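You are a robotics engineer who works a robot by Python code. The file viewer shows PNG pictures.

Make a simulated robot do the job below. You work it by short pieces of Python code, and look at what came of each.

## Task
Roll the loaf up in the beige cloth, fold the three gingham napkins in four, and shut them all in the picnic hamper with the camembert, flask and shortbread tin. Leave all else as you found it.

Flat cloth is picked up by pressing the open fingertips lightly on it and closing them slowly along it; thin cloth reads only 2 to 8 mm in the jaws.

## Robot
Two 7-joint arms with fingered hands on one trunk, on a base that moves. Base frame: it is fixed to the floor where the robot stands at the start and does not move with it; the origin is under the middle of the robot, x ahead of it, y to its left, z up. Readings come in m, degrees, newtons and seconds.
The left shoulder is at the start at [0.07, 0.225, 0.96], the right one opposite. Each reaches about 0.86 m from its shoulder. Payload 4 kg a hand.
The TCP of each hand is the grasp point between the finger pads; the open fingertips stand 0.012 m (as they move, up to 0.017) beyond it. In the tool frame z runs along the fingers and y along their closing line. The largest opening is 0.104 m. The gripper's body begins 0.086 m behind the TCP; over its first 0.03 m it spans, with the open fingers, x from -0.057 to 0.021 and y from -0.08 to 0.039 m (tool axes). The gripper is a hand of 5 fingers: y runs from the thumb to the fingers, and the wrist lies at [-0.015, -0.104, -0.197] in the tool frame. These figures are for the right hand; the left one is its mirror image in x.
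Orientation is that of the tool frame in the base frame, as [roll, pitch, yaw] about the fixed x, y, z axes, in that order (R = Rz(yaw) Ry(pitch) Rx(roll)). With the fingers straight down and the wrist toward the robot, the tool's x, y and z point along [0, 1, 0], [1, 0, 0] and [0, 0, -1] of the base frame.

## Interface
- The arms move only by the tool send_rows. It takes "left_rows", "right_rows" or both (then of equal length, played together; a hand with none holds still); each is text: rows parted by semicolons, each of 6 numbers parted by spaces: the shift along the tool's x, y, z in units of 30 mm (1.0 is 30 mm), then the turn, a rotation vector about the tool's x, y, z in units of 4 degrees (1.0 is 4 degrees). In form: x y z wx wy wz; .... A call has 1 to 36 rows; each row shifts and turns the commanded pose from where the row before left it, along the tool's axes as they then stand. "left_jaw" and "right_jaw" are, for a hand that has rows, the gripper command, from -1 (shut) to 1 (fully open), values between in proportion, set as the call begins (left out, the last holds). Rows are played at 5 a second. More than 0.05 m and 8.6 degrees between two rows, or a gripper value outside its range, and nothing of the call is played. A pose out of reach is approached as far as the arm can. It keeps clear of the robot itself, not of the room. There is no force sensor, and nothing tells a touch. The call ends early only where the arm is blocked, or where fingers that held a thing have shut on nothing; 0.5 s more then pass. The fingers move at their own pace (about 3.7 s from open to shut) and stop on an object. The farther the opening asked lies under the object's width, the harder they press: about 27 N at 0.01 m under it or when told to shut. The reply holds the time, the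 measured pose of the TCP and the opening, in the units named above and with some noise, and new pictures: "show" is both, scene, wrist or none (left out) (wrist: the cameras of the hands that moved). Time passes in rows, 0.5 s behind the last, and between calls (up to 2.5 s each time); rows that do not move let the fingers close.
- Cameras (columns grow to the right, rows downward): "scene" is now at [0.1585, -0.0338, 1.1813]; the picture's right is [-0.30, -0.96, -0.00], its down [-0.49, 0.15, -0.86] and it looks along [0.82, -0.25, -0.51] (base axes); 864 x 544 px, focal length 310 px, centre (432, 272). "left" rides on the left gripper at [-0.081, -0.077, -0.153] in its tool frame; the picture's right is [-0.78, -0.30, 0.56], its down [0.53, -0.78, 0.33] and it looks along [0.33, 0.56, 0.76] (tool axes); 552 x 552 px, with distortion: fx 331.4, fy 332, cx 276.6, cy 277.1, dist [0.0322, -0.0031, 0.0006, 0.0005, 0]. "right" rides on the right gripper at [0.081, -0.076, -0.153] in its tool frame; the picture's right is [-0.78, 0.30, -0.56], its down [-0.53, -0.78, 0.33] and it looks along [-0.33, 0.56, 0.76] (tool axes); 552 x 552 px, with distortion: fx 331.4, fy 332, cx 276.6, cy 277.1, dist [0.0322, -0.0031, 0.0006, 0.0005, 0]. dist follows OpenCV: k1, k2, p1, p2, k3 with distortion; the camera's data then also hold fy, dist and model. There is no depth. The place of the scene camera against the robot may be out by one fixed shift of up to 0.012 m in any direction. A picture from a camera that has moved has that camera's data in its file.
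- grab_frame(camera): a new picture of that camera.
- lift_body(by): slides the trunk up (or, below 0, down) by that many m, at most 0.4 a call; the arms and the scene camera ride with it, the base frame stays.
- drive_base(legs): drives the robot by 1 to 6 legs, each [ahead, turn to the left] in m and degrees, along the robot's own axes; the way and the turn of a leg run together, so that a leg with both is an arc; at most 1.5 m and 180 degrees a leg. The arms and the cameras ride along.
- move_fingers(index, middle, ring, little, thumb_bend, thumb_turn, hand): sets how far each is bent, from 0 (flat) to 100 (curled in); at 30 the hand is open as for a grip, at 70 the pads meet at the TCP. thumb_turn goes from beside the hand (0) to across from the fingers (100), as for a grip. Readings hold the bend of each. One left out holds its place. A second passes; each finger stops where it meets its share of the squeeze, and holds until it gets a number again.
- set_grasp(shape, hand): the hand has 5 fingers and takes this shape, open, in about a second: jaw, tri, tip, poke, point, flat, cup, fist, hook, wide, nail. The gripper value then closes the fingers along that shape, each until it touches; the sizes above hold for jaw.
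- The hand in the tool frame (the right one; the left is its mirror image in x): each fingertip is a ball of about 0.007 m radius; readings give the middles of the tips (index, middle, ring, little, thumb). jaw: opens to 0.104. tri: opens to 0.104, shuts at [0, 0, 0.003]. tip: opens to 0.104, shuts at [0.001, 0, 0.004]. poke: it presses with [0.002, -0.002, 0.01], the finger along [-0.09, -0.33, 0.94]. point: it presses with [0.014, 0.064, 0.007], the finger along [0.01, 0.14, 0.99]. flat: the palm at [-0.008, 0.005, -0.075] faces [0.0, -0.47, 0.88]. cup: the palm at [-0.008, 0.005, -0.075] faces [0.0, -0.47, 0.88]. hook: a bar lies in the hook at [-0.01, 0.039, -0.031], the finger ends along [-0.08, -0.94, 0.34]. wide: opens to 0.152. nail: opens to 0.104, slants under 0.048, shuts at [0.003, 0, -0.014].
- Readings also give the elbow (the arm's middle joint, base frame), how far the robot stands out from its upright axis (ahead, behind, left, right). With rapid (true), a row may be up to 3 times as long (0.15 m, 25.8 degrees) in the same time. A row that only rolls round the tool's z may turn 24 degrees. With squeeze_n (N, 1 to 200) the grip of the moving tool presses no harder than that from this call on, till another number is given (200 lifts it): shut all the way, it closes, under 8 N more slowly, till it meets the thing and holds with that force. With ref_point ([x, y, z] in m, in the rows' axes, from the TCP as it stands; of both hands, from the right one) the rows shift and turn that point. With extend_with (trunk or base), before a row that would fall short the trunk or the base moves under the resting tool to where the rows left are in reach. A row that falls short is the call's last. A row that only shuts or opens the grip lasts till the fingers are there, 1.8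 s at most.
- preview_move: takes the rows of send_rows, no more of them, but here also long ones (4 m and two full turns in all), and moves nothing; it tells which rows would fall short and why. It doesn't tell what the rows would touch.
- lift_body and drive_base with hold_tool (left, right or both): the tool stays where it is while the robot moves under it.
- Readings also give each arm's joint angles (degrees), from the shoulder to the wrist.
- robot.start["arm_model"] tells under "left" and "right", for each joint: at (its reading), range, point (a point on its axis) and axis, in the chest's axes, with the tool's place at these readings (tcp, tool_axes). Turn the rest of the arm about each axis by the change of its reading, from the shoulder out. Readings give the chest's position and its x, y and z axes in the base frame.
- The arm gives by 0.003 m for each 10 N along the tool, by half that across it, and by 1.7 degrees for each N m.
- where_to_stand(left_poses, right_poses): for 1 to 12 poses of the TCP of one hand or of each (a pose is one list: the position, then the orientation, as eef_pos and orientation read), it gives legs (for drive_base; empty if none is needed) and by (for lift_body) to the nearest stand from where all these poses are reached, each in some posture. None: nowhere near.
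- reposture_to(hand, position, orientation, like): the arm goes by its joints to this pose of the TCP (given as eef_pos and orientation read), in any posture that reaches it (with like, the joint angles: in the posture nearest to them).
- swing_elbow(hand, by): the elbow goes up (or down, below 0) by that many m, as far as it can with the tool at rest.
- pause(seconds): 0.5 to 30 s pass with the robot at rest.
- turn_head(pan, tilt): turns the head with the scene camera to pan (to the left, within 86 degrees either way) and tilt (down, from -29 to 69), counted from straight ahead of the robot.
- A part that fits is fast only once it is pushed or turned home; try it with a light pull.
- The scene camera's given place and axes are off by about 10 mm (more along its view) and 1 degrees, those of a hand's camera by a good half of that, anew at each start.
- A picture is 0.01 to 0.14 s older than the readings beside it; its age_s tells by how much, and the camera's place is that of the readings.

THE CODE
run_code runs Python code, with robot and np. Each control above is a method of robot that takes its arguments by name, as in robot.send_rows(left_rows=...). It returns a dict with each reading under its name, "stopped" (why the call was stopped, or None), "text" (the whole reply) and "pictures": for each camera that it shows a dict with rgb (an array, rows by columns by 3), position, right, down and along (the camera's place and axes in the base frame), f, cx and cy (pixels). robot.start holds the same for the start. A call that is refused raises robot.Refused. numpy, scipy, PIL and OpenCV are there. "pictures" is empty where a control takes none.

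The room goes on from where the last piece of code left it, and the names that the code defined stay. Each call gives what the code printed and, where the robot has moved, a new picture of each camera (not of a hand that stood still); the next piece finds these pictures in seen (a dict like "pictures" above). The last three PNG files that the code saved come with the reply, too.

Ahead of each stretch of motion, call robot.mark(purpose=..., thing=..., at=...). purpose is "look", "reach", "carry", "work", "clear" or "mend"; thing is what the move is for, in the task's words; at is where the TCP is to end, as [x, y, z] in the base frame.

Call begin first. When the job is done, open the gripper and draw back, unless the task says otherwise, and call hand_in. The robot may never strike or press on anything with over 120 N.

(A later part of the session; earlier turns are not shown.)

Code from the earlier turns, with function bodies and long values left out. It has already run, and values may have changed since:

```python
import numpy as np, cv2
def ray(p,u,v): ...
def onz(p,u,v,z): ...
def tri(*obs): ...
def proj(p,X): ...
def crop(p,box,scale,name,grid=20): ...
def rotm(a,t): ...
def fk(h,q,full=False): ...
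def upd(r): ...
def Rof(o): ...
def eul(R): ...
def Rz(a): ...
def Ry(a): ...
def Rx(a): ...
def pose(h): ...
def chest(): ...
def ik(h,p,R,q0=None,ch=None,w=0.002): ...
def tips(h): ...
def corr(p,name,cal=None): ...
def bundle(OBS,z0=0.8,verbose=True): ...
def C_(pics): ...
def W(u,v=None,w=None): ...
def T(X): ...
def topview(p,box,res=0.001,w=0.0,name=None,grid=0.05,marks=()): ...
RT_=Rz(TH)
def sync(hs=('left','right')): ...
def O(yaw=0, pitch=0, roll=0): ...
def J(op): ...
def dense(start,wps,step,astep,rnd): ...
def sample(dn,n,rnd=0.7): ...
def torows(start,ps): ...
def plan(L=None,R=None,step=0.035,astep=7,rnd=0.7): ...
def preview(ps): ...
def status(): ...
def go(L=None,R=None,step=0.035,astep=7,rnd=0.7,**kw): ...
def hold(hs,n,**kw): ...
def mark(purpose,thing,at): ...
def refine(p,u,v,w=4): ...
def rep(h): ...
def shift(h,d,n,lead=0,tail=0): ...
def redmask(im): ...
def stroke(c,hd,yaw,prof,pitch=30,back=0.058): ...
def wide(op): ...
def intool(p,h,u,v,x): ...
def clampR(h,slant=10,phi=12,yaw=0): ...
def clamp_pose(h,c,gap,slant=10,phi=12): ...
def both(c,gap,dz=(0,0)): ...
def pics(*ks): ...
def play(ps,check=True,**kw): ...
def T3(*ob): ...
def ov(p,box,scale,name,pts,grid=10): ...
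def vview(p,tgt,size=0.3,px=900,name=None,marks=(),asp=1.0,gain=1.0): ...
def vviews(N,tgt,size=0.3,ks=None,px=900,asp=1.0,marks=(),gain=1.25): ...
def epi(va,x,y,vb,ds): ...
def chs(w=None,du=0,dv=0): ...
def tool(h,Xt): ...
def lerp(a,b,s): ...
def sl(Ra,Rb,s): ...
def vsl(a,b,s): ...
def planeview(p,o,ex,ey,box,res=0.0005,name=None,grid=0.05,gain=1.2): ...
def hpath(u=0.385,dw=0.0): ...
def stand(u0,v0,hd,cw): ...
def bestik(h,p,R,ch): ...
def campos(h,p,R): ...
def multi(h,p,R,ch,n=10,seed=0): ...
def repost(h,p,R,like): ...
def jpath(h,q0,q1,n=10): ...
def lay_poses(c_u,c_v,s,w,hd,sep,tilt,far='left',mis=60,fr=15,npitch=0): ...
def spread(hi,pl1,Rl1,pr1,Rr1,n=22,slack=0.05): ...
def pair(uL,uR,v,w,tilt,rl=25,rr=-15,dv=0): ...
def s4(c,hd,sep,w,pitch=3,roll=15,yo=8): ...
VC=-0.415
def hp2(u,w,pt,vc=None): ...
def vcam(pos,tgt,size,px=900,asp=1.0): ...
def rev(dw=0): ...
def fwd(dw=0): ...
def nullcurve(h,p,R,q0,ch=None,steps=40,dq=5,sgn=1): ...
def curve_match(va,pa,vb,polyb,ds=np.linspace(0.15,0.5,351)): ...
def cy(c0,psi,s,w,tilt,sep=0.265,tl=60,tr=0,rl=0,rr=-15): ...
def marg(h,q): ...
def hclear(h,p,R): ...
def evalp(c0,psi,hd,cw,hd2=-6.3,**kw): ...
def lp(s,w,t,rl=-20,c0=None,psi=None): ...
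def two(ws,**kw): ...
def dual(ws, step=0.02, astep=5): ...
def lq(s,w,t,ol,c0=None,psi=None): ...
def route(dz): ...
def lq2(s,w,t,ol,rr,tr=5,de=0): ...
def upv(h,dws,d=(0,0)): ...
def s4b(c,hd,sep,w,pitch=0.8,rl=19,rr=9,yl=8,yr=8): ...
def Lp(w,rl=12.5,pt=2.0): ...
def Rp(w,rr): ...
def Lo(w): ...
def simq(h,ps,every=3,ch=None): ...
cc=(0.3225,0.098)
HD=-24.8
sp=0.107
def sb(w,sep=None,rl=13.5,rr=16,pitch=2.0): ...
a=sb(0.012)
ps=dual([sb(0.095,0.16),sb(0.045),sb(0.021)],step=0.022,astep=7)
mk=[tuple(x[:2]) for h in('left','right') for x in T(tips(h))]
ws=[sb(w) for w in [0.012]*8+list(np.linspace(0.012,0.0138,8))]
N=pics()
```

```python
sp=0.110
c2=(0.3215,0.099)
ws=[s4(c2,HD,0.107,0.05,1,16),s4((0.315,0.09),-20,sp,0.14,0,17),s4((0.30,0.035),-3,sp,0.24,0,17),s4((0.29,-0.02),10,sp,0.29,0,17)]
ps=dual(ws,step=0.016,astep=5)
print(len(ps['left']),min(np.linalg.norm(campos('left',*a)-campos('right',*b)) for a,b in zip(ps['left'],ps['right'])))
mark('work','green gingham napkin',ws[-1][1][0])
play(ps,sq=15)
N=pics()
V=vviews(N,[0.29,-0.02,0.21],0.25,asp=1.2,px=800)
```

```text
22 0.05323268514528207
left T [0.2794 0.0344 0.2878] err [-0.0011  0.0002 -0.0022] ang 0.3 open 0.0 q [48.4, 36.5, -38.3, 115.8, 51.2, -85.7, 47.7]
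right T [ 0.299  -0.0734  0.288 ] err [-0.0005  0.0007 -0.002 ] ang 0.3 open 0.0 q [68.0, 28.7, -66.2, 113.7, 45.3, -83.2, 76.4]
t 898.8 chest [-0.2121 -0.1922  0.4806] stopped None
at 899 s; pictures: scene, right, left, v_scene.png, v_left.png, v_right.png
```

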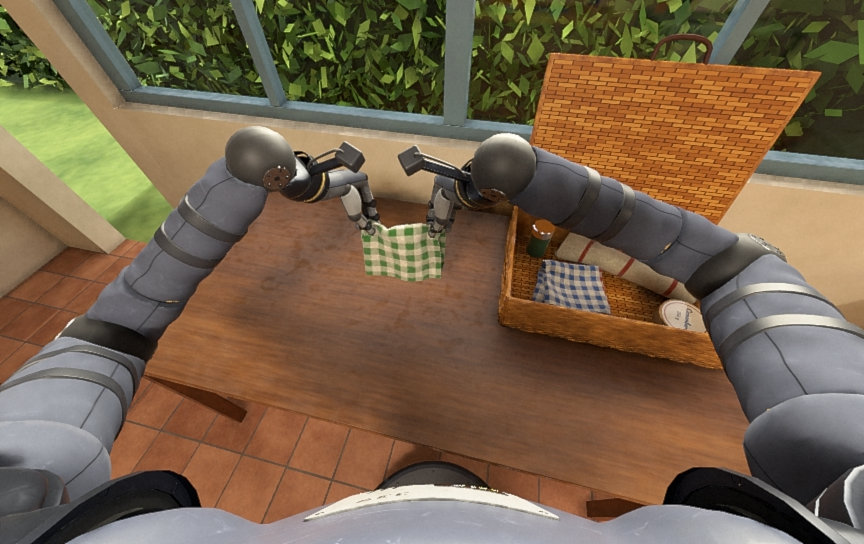

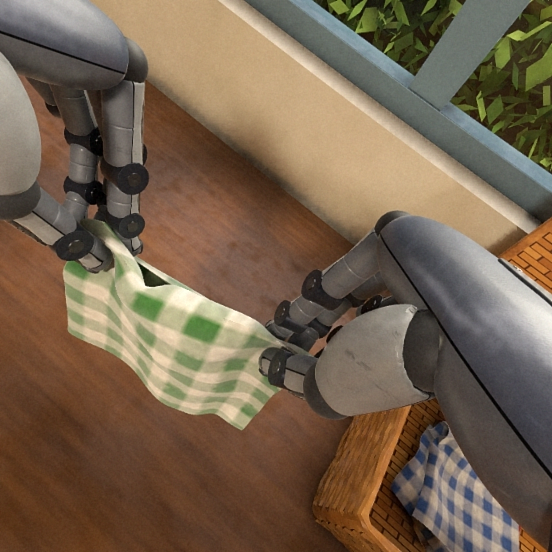

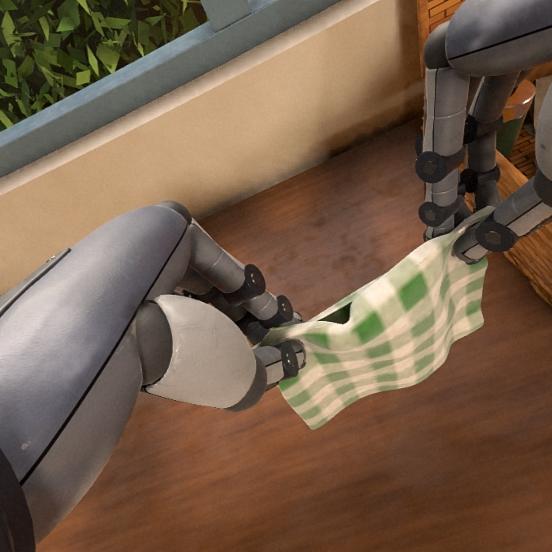

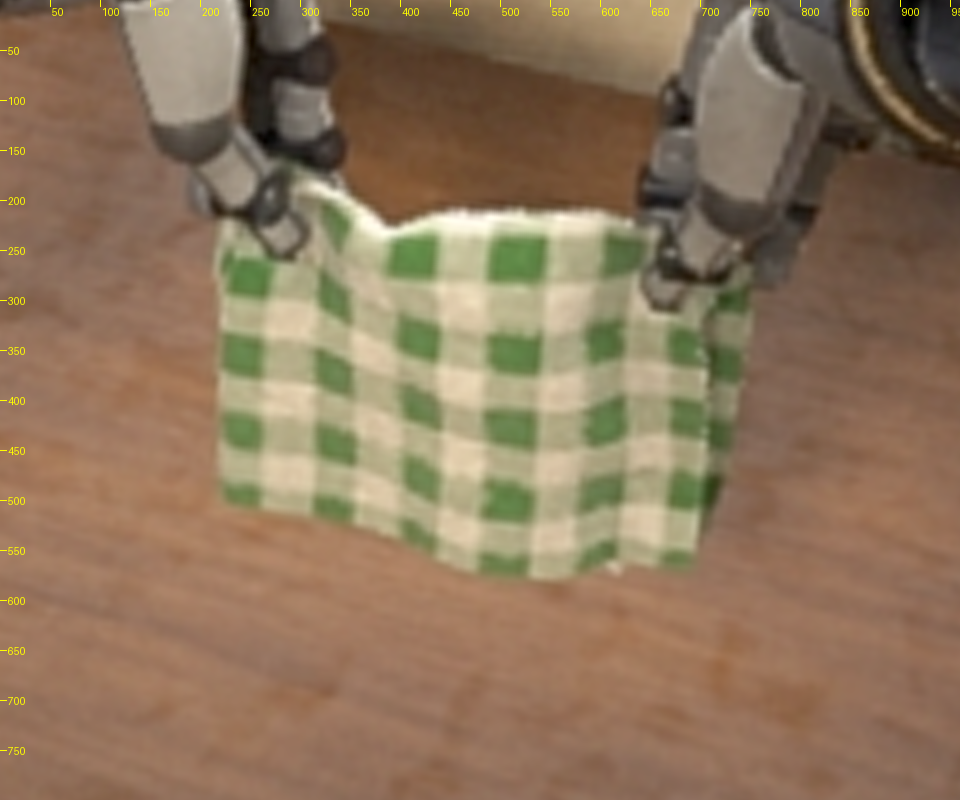

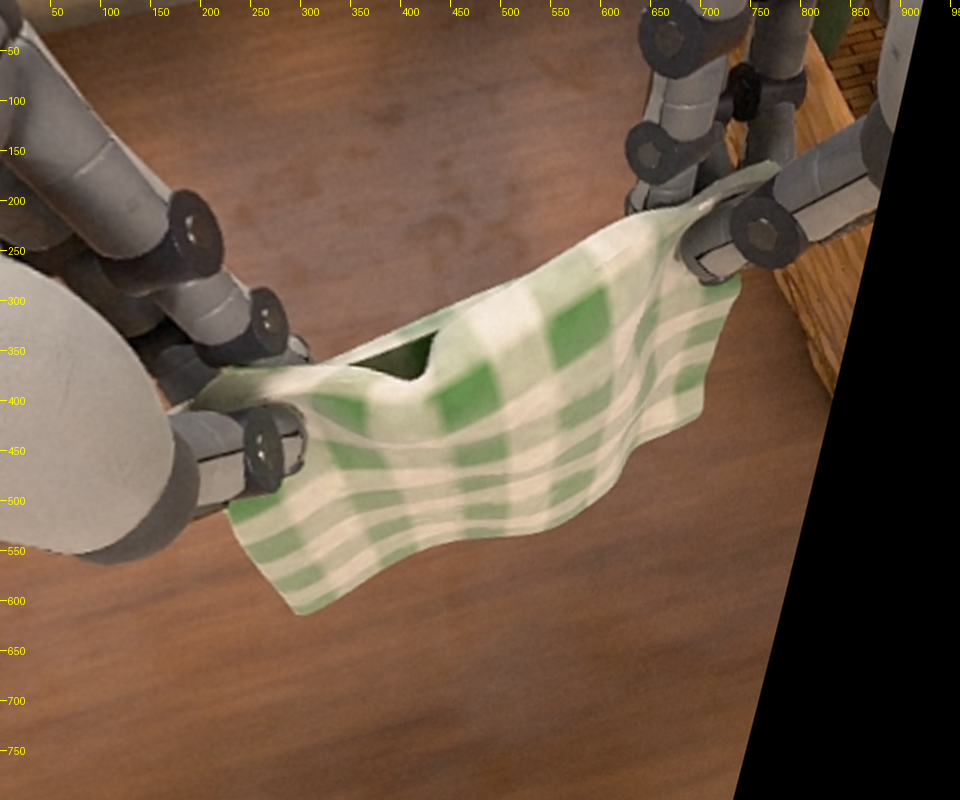

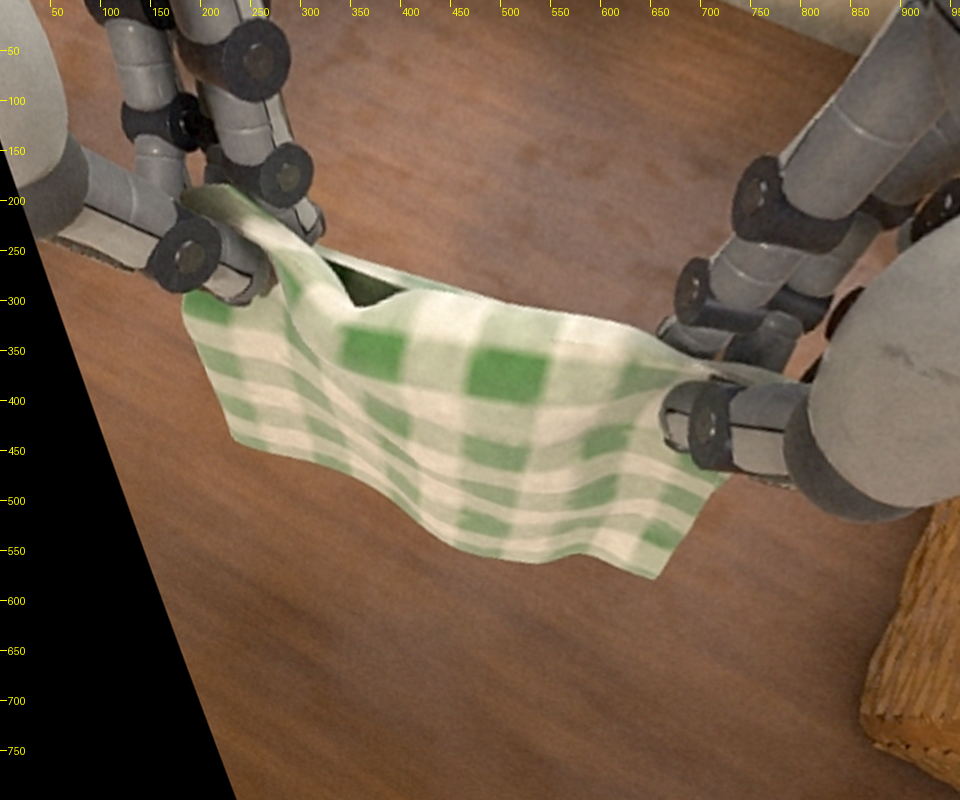

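```python
mark('carry','green gingham napkin',hp2(0.467,0.062,-15)[1][0])
r=robot.drive_base(legs=[[0,-19.7]]);upd(r);sync()
c,C=chest();print('heading',np.degrees(np.arctan2(*(C[:,0]@RT_)[[1,0]])),'VC',VC)
ps=dual([hp2(0.352,0.29,0)],step=0.02)
play(ps)
N=pics()
topview(N['scene'],(0.25,0.68,-0.78,-0.2),0.0006,w=0.02,name='top.png')
V=vviews(N,[0.37,-0.415,0.12],0.35,asp=1.2,px=800,ks=['left','right'])
```

```text
heading -6.293831033388775 VC -0.415
left T [ 0.3523 -0.3604  0.2897] err [ 0.0003 -0.0004 -0.0003] ang 0.2 open 0.0 q [60.5, 1.9, -53.8, 90.3, 27.7, -89.9, 65.3]
right T [ 0.352  -0.4702  0.2896] err [ 0.     -0.0002 -0.0004] ang 0.2 open 0.0 q [64.0, 54.2, -55.7, 99.2, 74.7, -64.3, 30.4]
t 904.7 chest [-0.2119 -0.1936  0.4809] stopped None
at 905 s; pictures: scene, right, left, top.png, v_left.png, v_right.png
```

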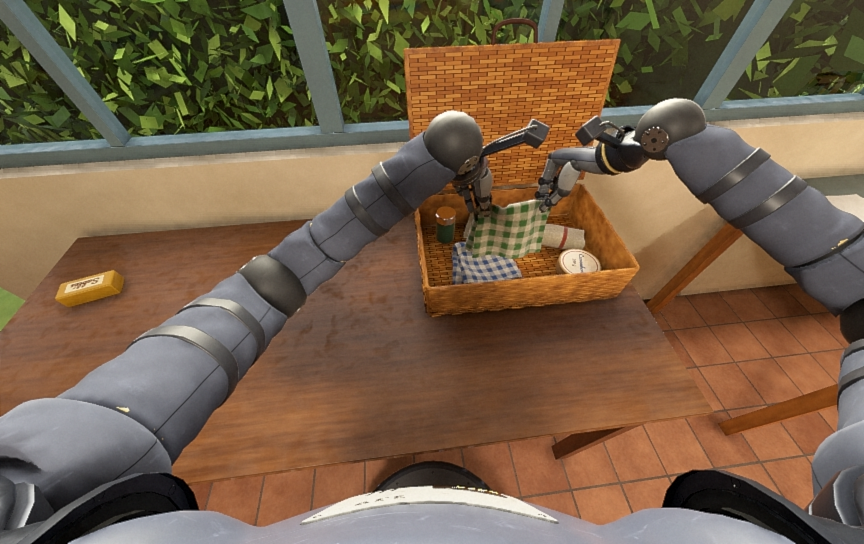

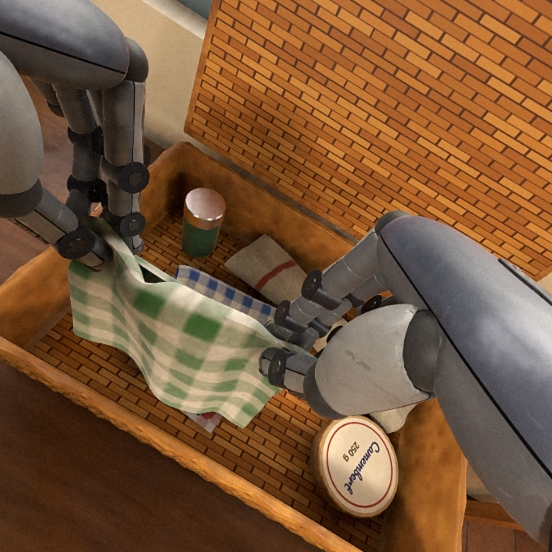

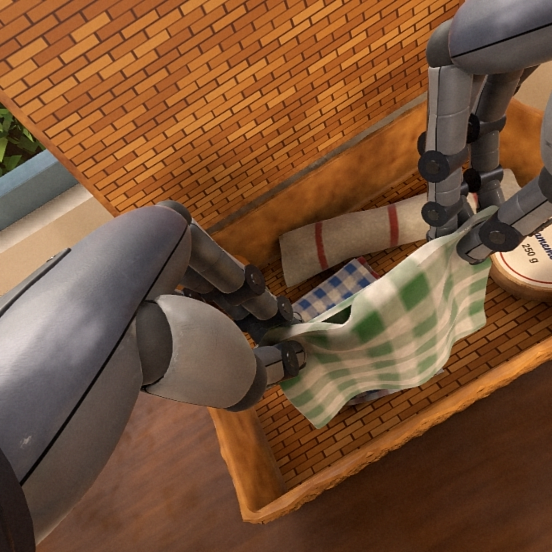

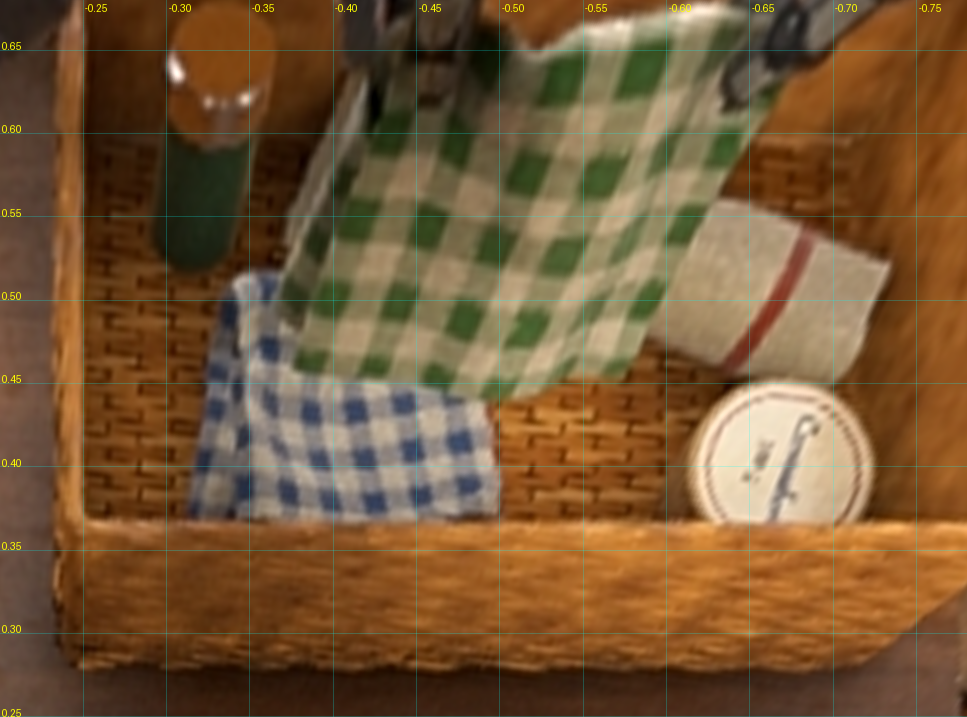

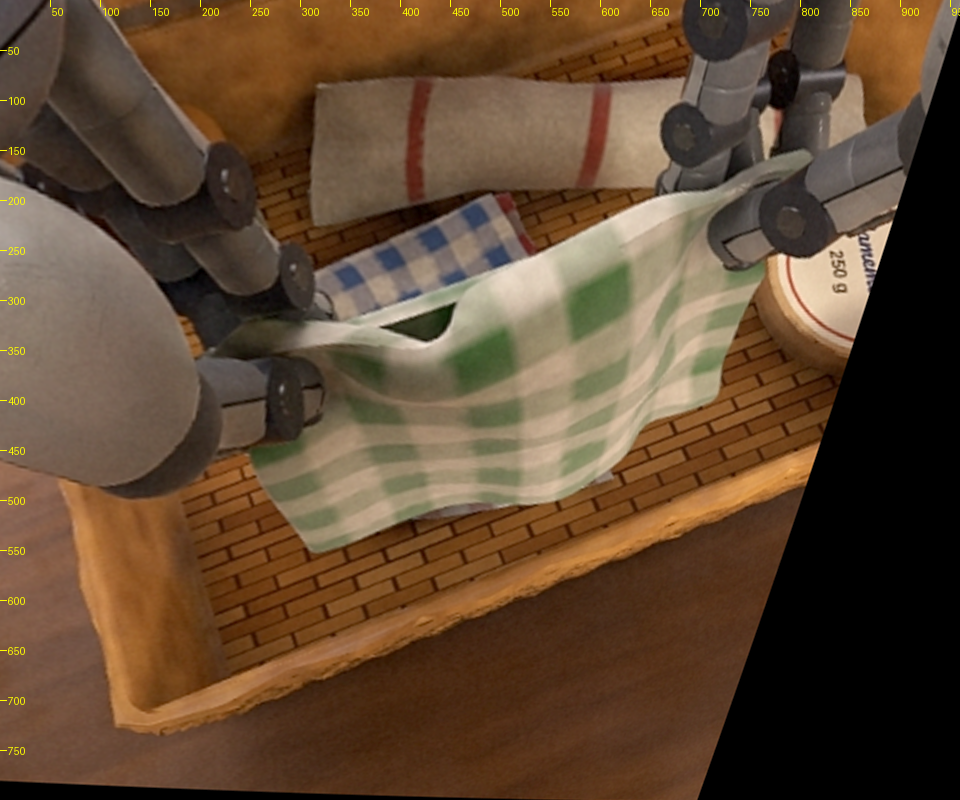

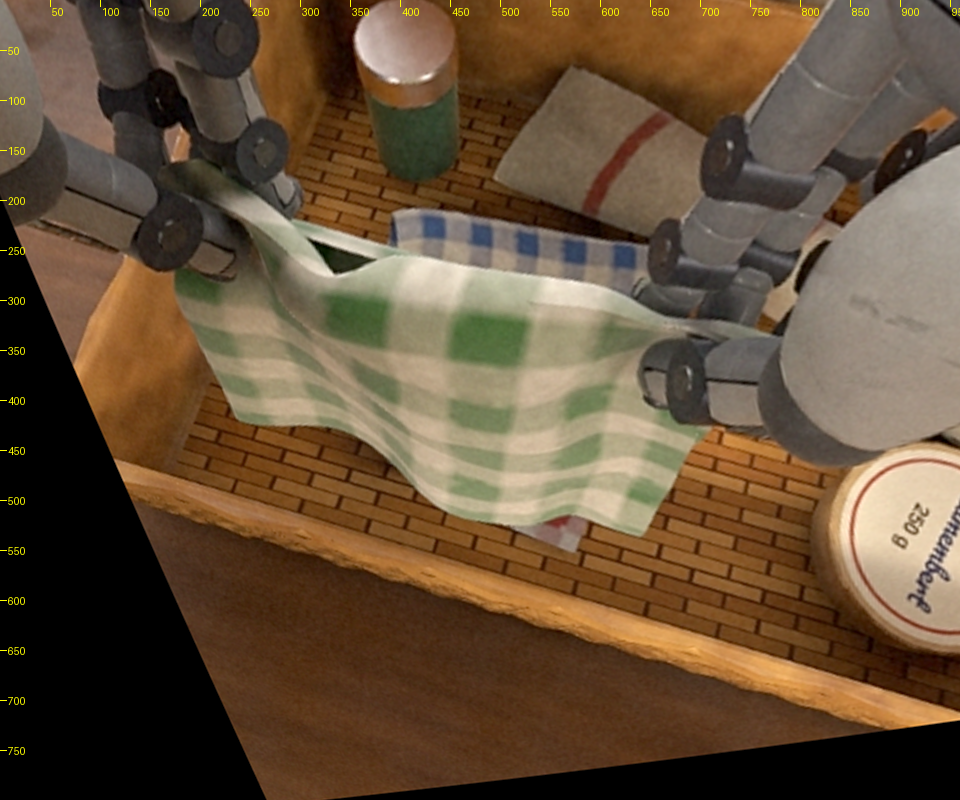

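```python
N=pics();V=vviews(N,[0.35,-0.41,0.21],0.22,asp=1.2,px=800)
```

```text
at 906 s; pictures: v_scene.png, v_left.png, v_right.png
```

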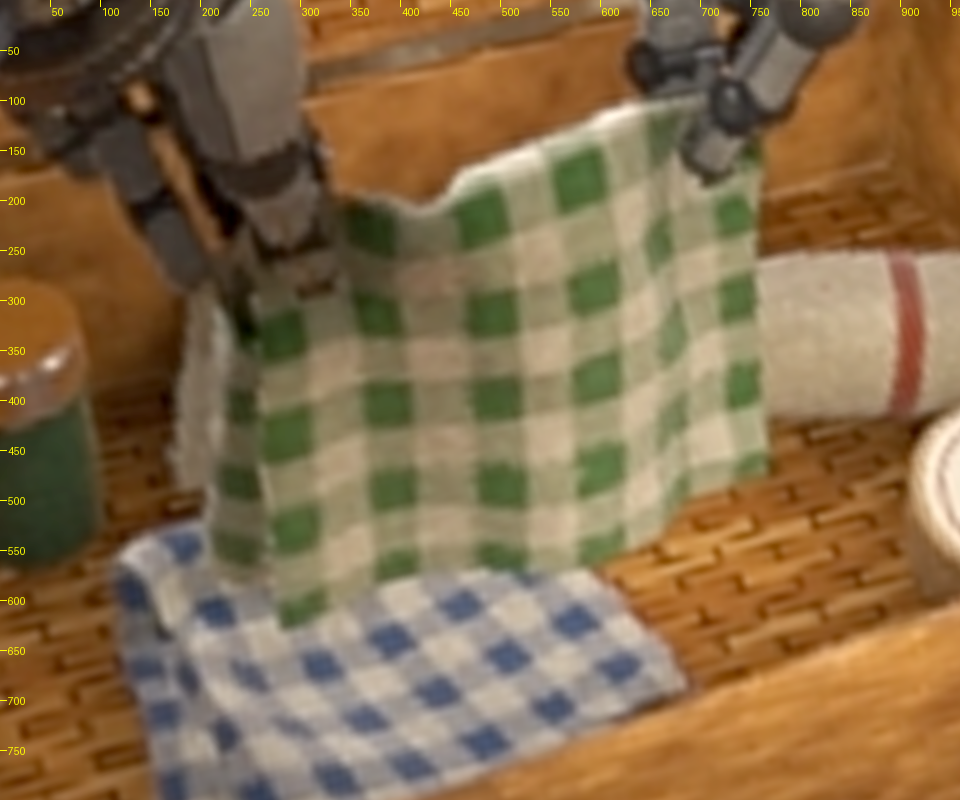

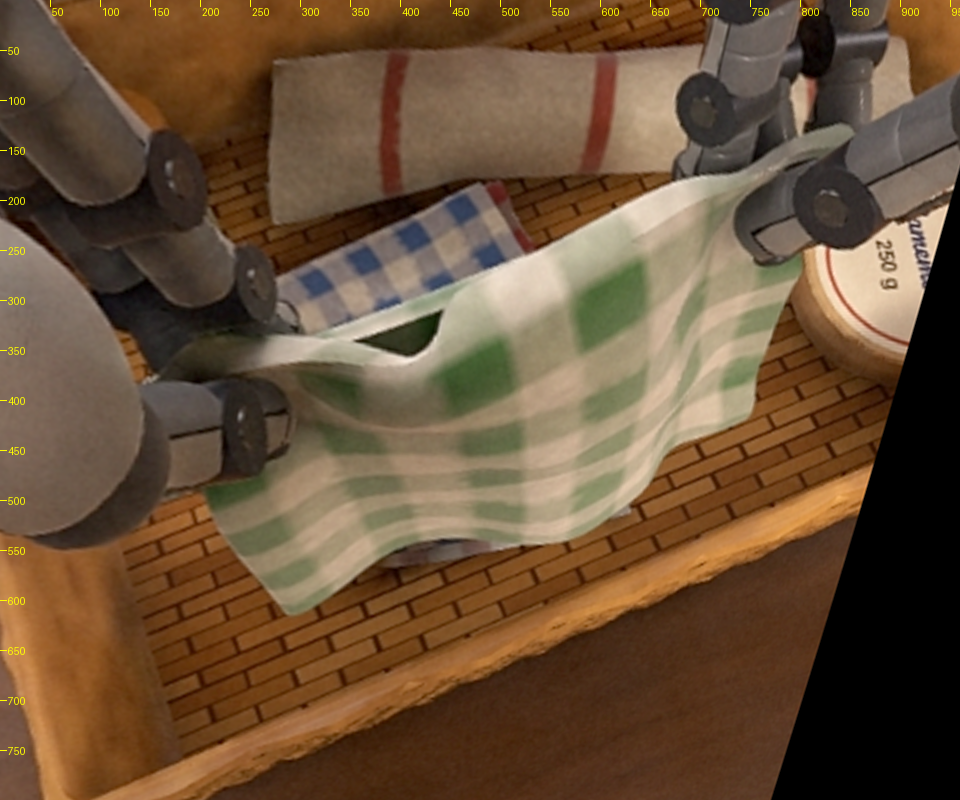

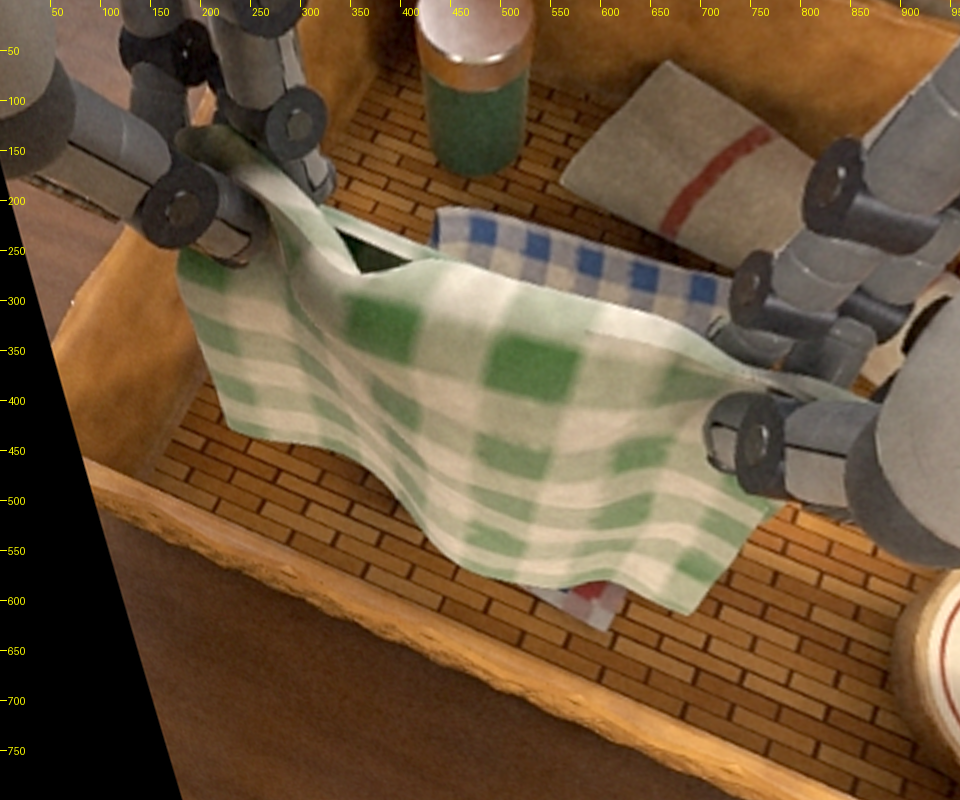

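```python
sc,le,ri=V['scene'],V['left'],V['right']
print('near left corner',T3((sc,280,630),(le,292,615),(ri,228,430)))
print('near right corner',T3((sc,768,472),(le,750,420),(ri,692,614)))
print('near mid',T3((sc,545,570),(le,555,543),(ri,490,575)))
print('far left',epi(sc,210,572,le,[0.70,0.72,0.74,0.76,0.78]))
```

```text
near left corner (array([ 0.3203, -0.3385,  0.1787]), [0.0005, 0.0004, 0.0001])
near right corner (array([ 0.3237, -0.489 ,  0.1739]), [0.0005, 0.0017, 0.0019])
near mid (array([ 0.3145, -0.4213,  0.168 ]), [0.0071, 0.004, 0.008])
far left [([0.362, -0.332, 0.163], [237.0, 503.0]), ([0.375, -0.335, 0.149], [246.0, 473.0]), ([0.388, -0.339, 0.134], [254.0, 446.0]), ([0.401, -0.343, 0.119], [260.0, 421.0]), ([0.414, -0.346, 0.105], [267.0, 400.0])]
at 906 s; pictures: none, as the robot has not moved
```

```python
r=robot.lift_body(by=-0.09);upd(r);sync()
ps=dual([hp2(0.346,0.18,-6),hp2(0.338,0.162,-11),hp2(0.340,0.150,-13),hp2(0.356,0.138,-14),hp2(0.378,0.118,-15),hp2(0.403,0.095,-15)],step=0.011,astep=3)
play(ps)
N=pics();V=vviews(N,[0.37,-0.41,0.05],0.25,asp=1.2,px=800)
```

```text
left T [ 0.4034 -0.3595  0.094 ] err [ 0.0004  0.0005 -0.001 ] ang 0.2 open 0.0 q [63.0, -1.7, -57.6, 59.9, 42.1, -75.6, 55.5]
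right T [ 0.4034 -0.4703  0.0943] err [ 0.0004 -0.0003 -0.0007] ang 0.3 open 0.0 q [65.1, 37.4, -61.9, 69.0, 76.9, -68.7, 17.7]
t 911.1 chest [-0.2118 -0.1926  0.3916] stopped None
at 911 s; pictures: scene, right, left, v_scene.png, v_left.png, v_right.png
```

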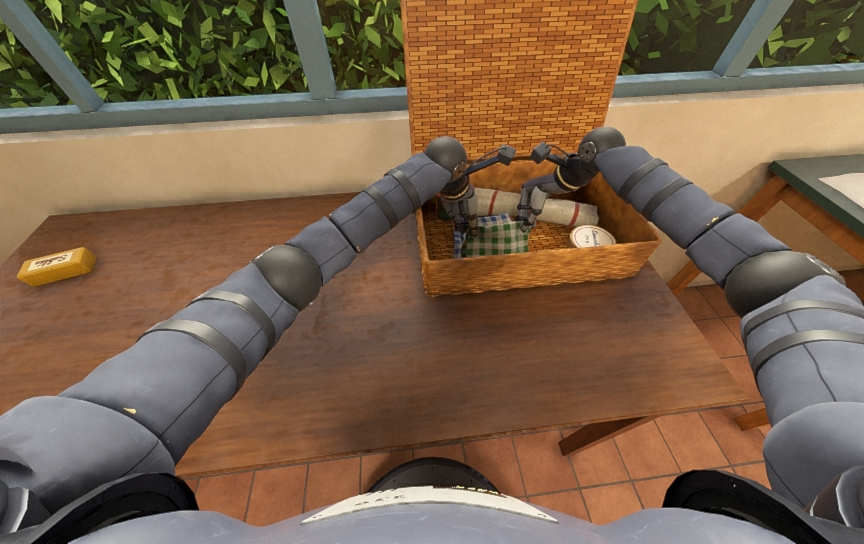

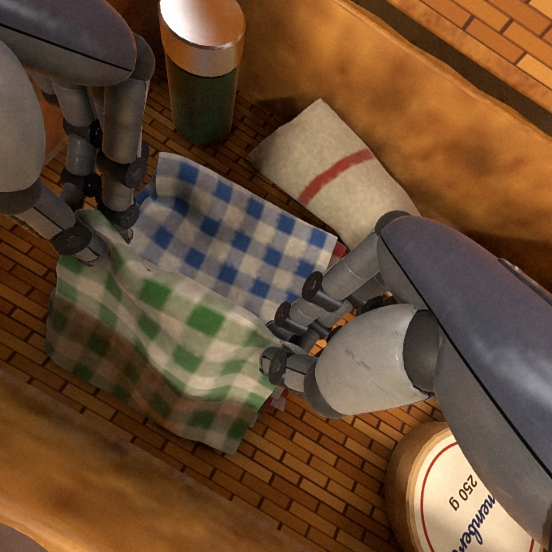

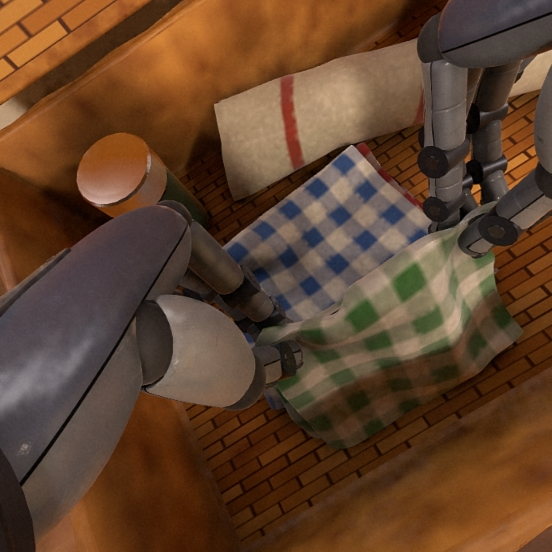

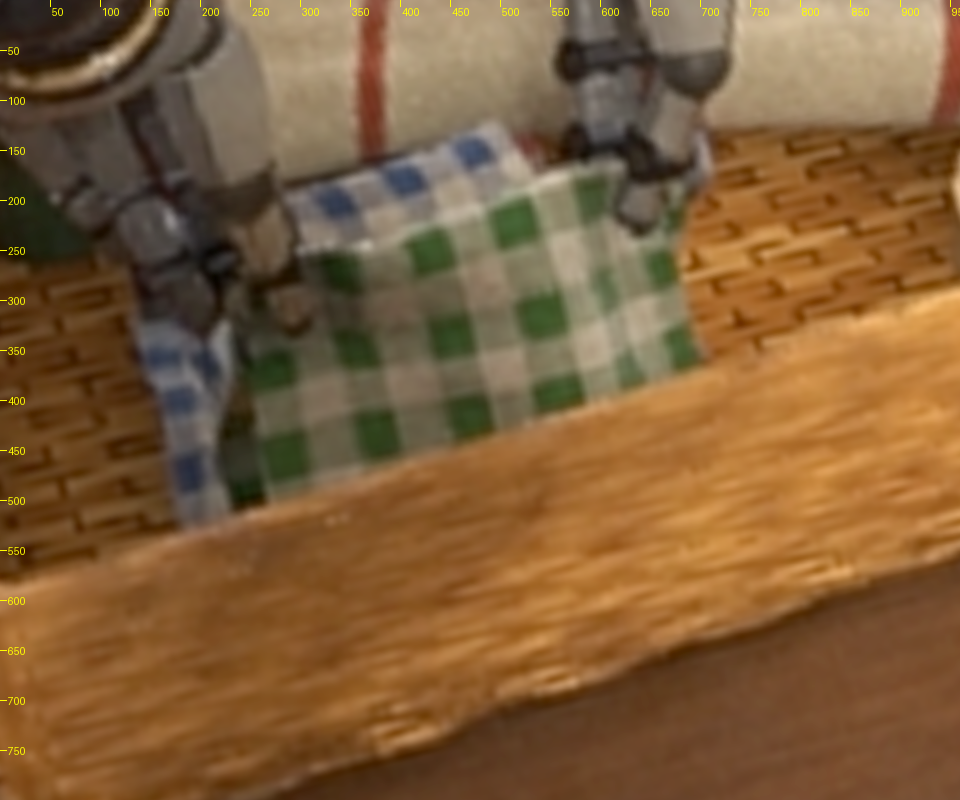

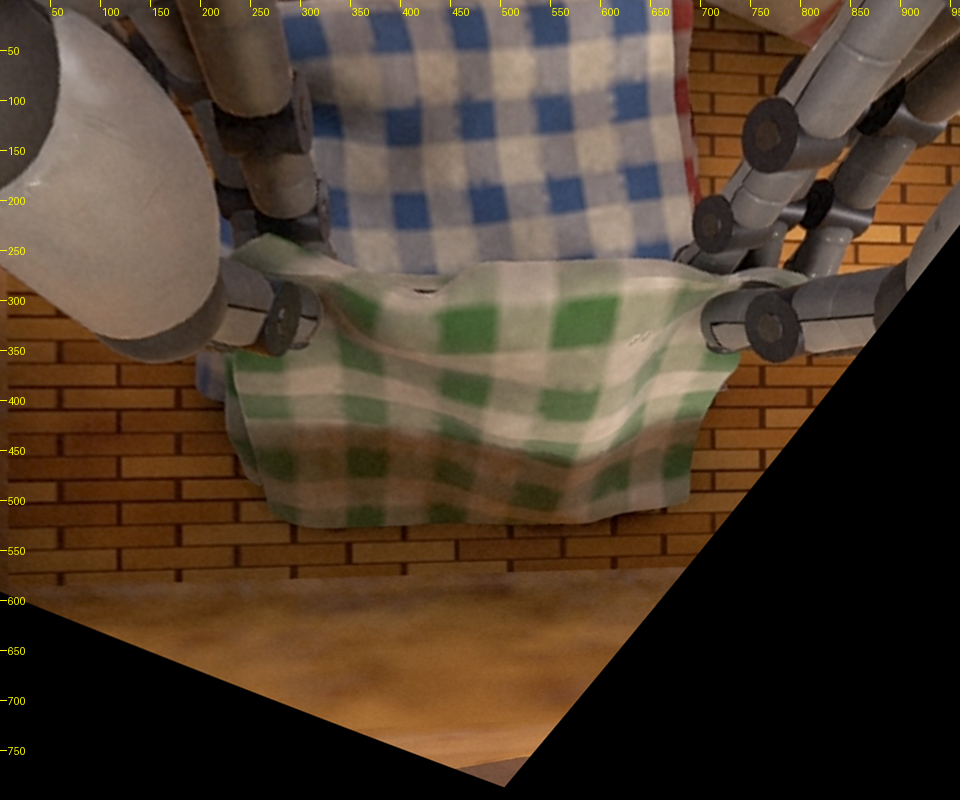

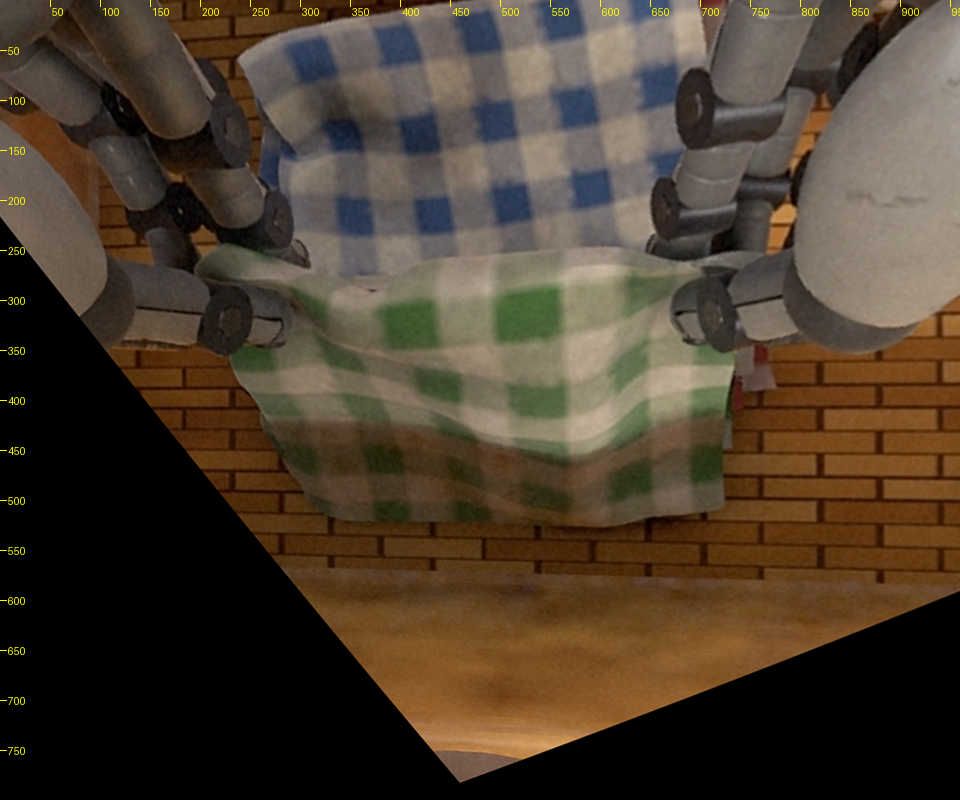

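```python
ps=dual([hp2(0.44,0.068,-15),hp2(0.470,0.060,-15)],step=0.011,astep=3)
play(ps)
N=pics();V=vviews(N,[0.41,-0.415,0.03],0.25,asp=1.2,px=800)
```

```text
left T [ 0.4698 -0.36    0.0587] err [-0.0002  0.     -0.0013] ang 0.1 open 0.0 q [73.9, -13.4, -69.2, 19.9, 62.5, -56.6, 37.7]
right T [ 0.4711 -0.4706  0.0592] err [ 0.0011 -0.0006 -0.0008] ang 0.4 open 0.0 q [70.0, 21.0, -61.7, 36.1, 78.4, -64.9, 0.9]
t 913.7 chest [-0.2122 -0.1924  0.3902] stopped None
at 914 s; pictures: scene, right, left, v_scene.png, v_left.png, v_right.png
```

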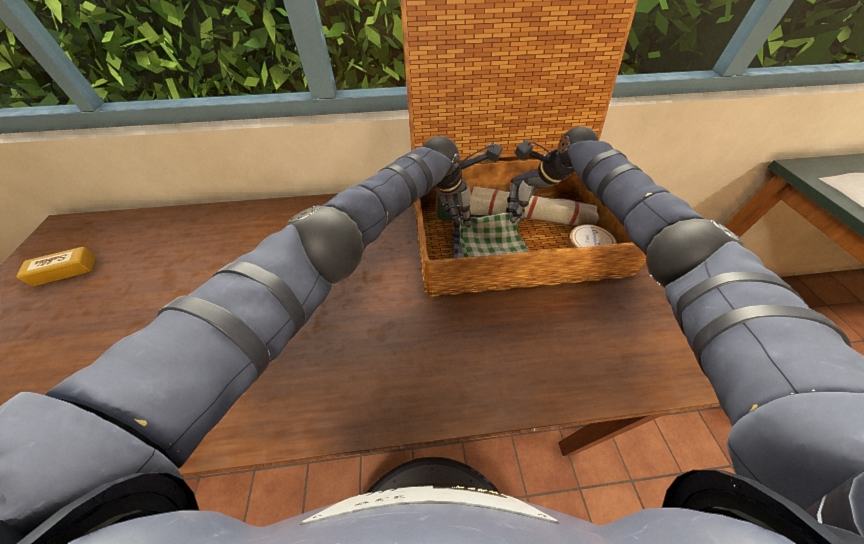

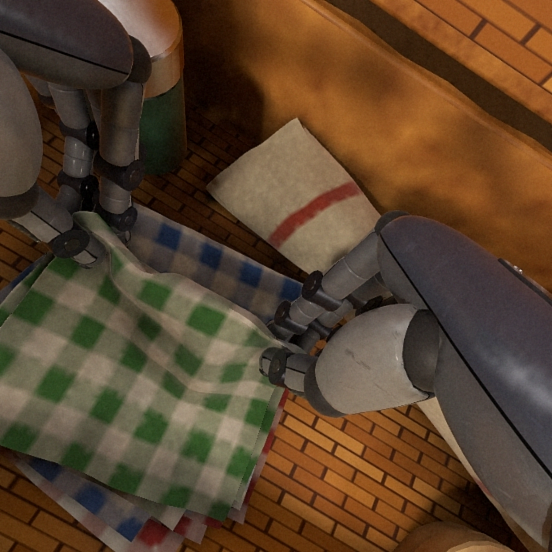

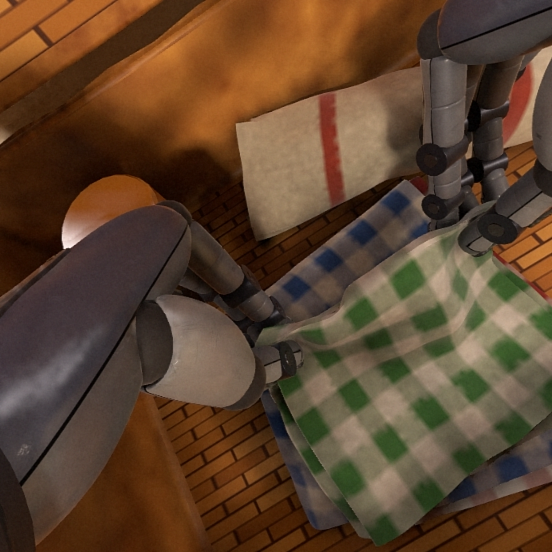

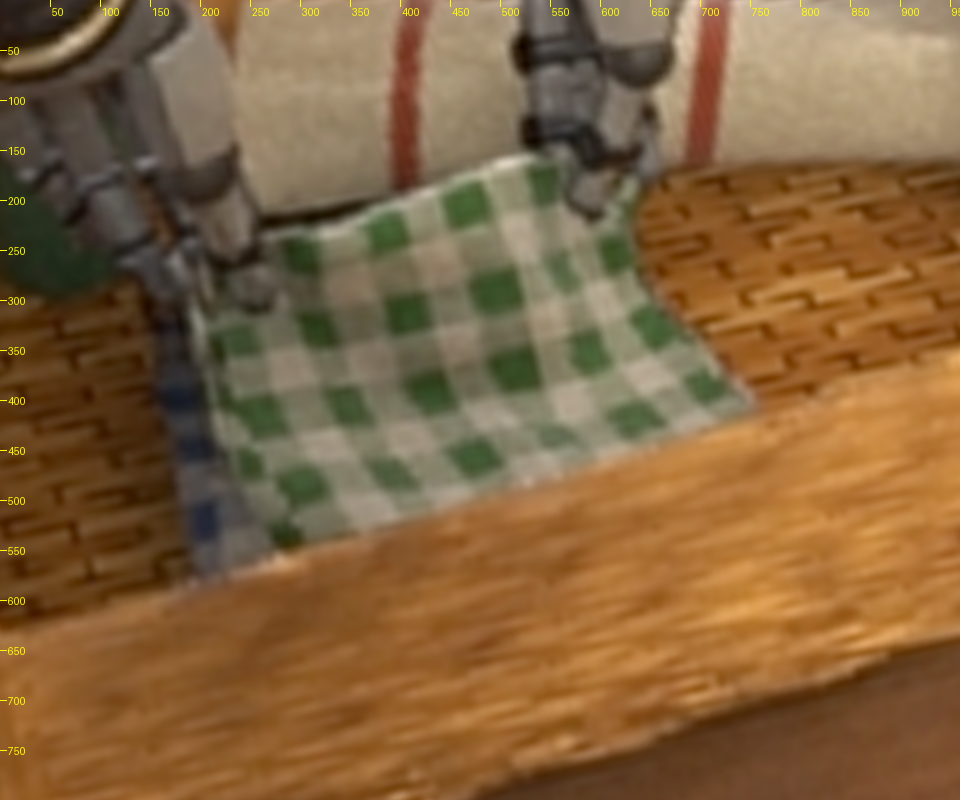

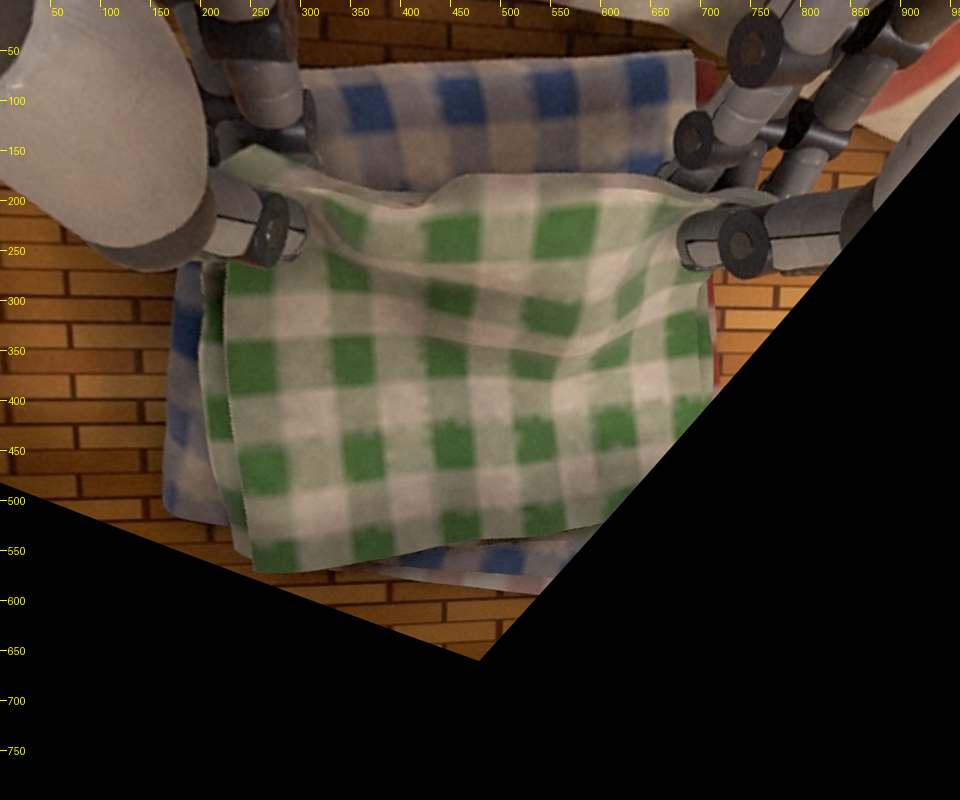

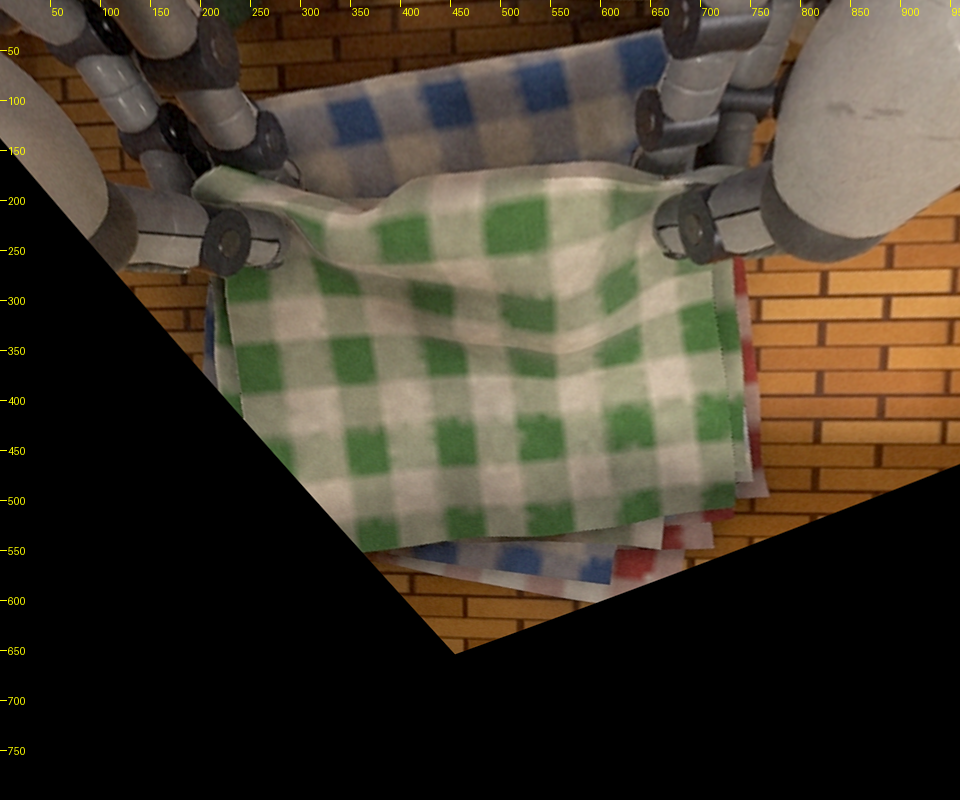

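```python
mark('clear','green gingham napkin',hp2(0.45,0.17,-6)[1][0])
ws=[hp2(lerp(0.470,0.465,s),lerp(0.060,0.050,s),-15) for s in (0.3,0.6,1,1,1,1)]
play({'left':[a[0] for a in ws],'right':[a[1] for a in ws]},jl=0.024,jr=0.024,quiet=True)
ps=dual([hp2(0.468,0.070,-15),hp2(0.475,0.094,-14),hp2(0.45,0.17,-6)],step=0.012)
play(ps)
N=pics();V=vviews(N,[0.41,-0.415,0.03],0.28,asp=1.2,px=800)
```

```text
left T [ 0.45   -0.3589  0.1686] err [ 0.      0.0011 -0.0014] ang 0.1 open 0.0261 q [83.3, 3.1, -82.9, 58.4, 62.6, -62.1, 63.7]
right T [ 0.4503 -0.471   0.1689] err [ 0.0003 -0.001  -0.0011] ang 0.3 open 0.0241 q [71.7, 35.3, -59.6, 65.4, 76.8, -67.5, 15.4]
t 918.1 chest [-0.2124 -0.1927  0.3903] stopped None
at 918 s; pictures: scene, right, left, v_scene.png, v_left.png, v_right.png
```

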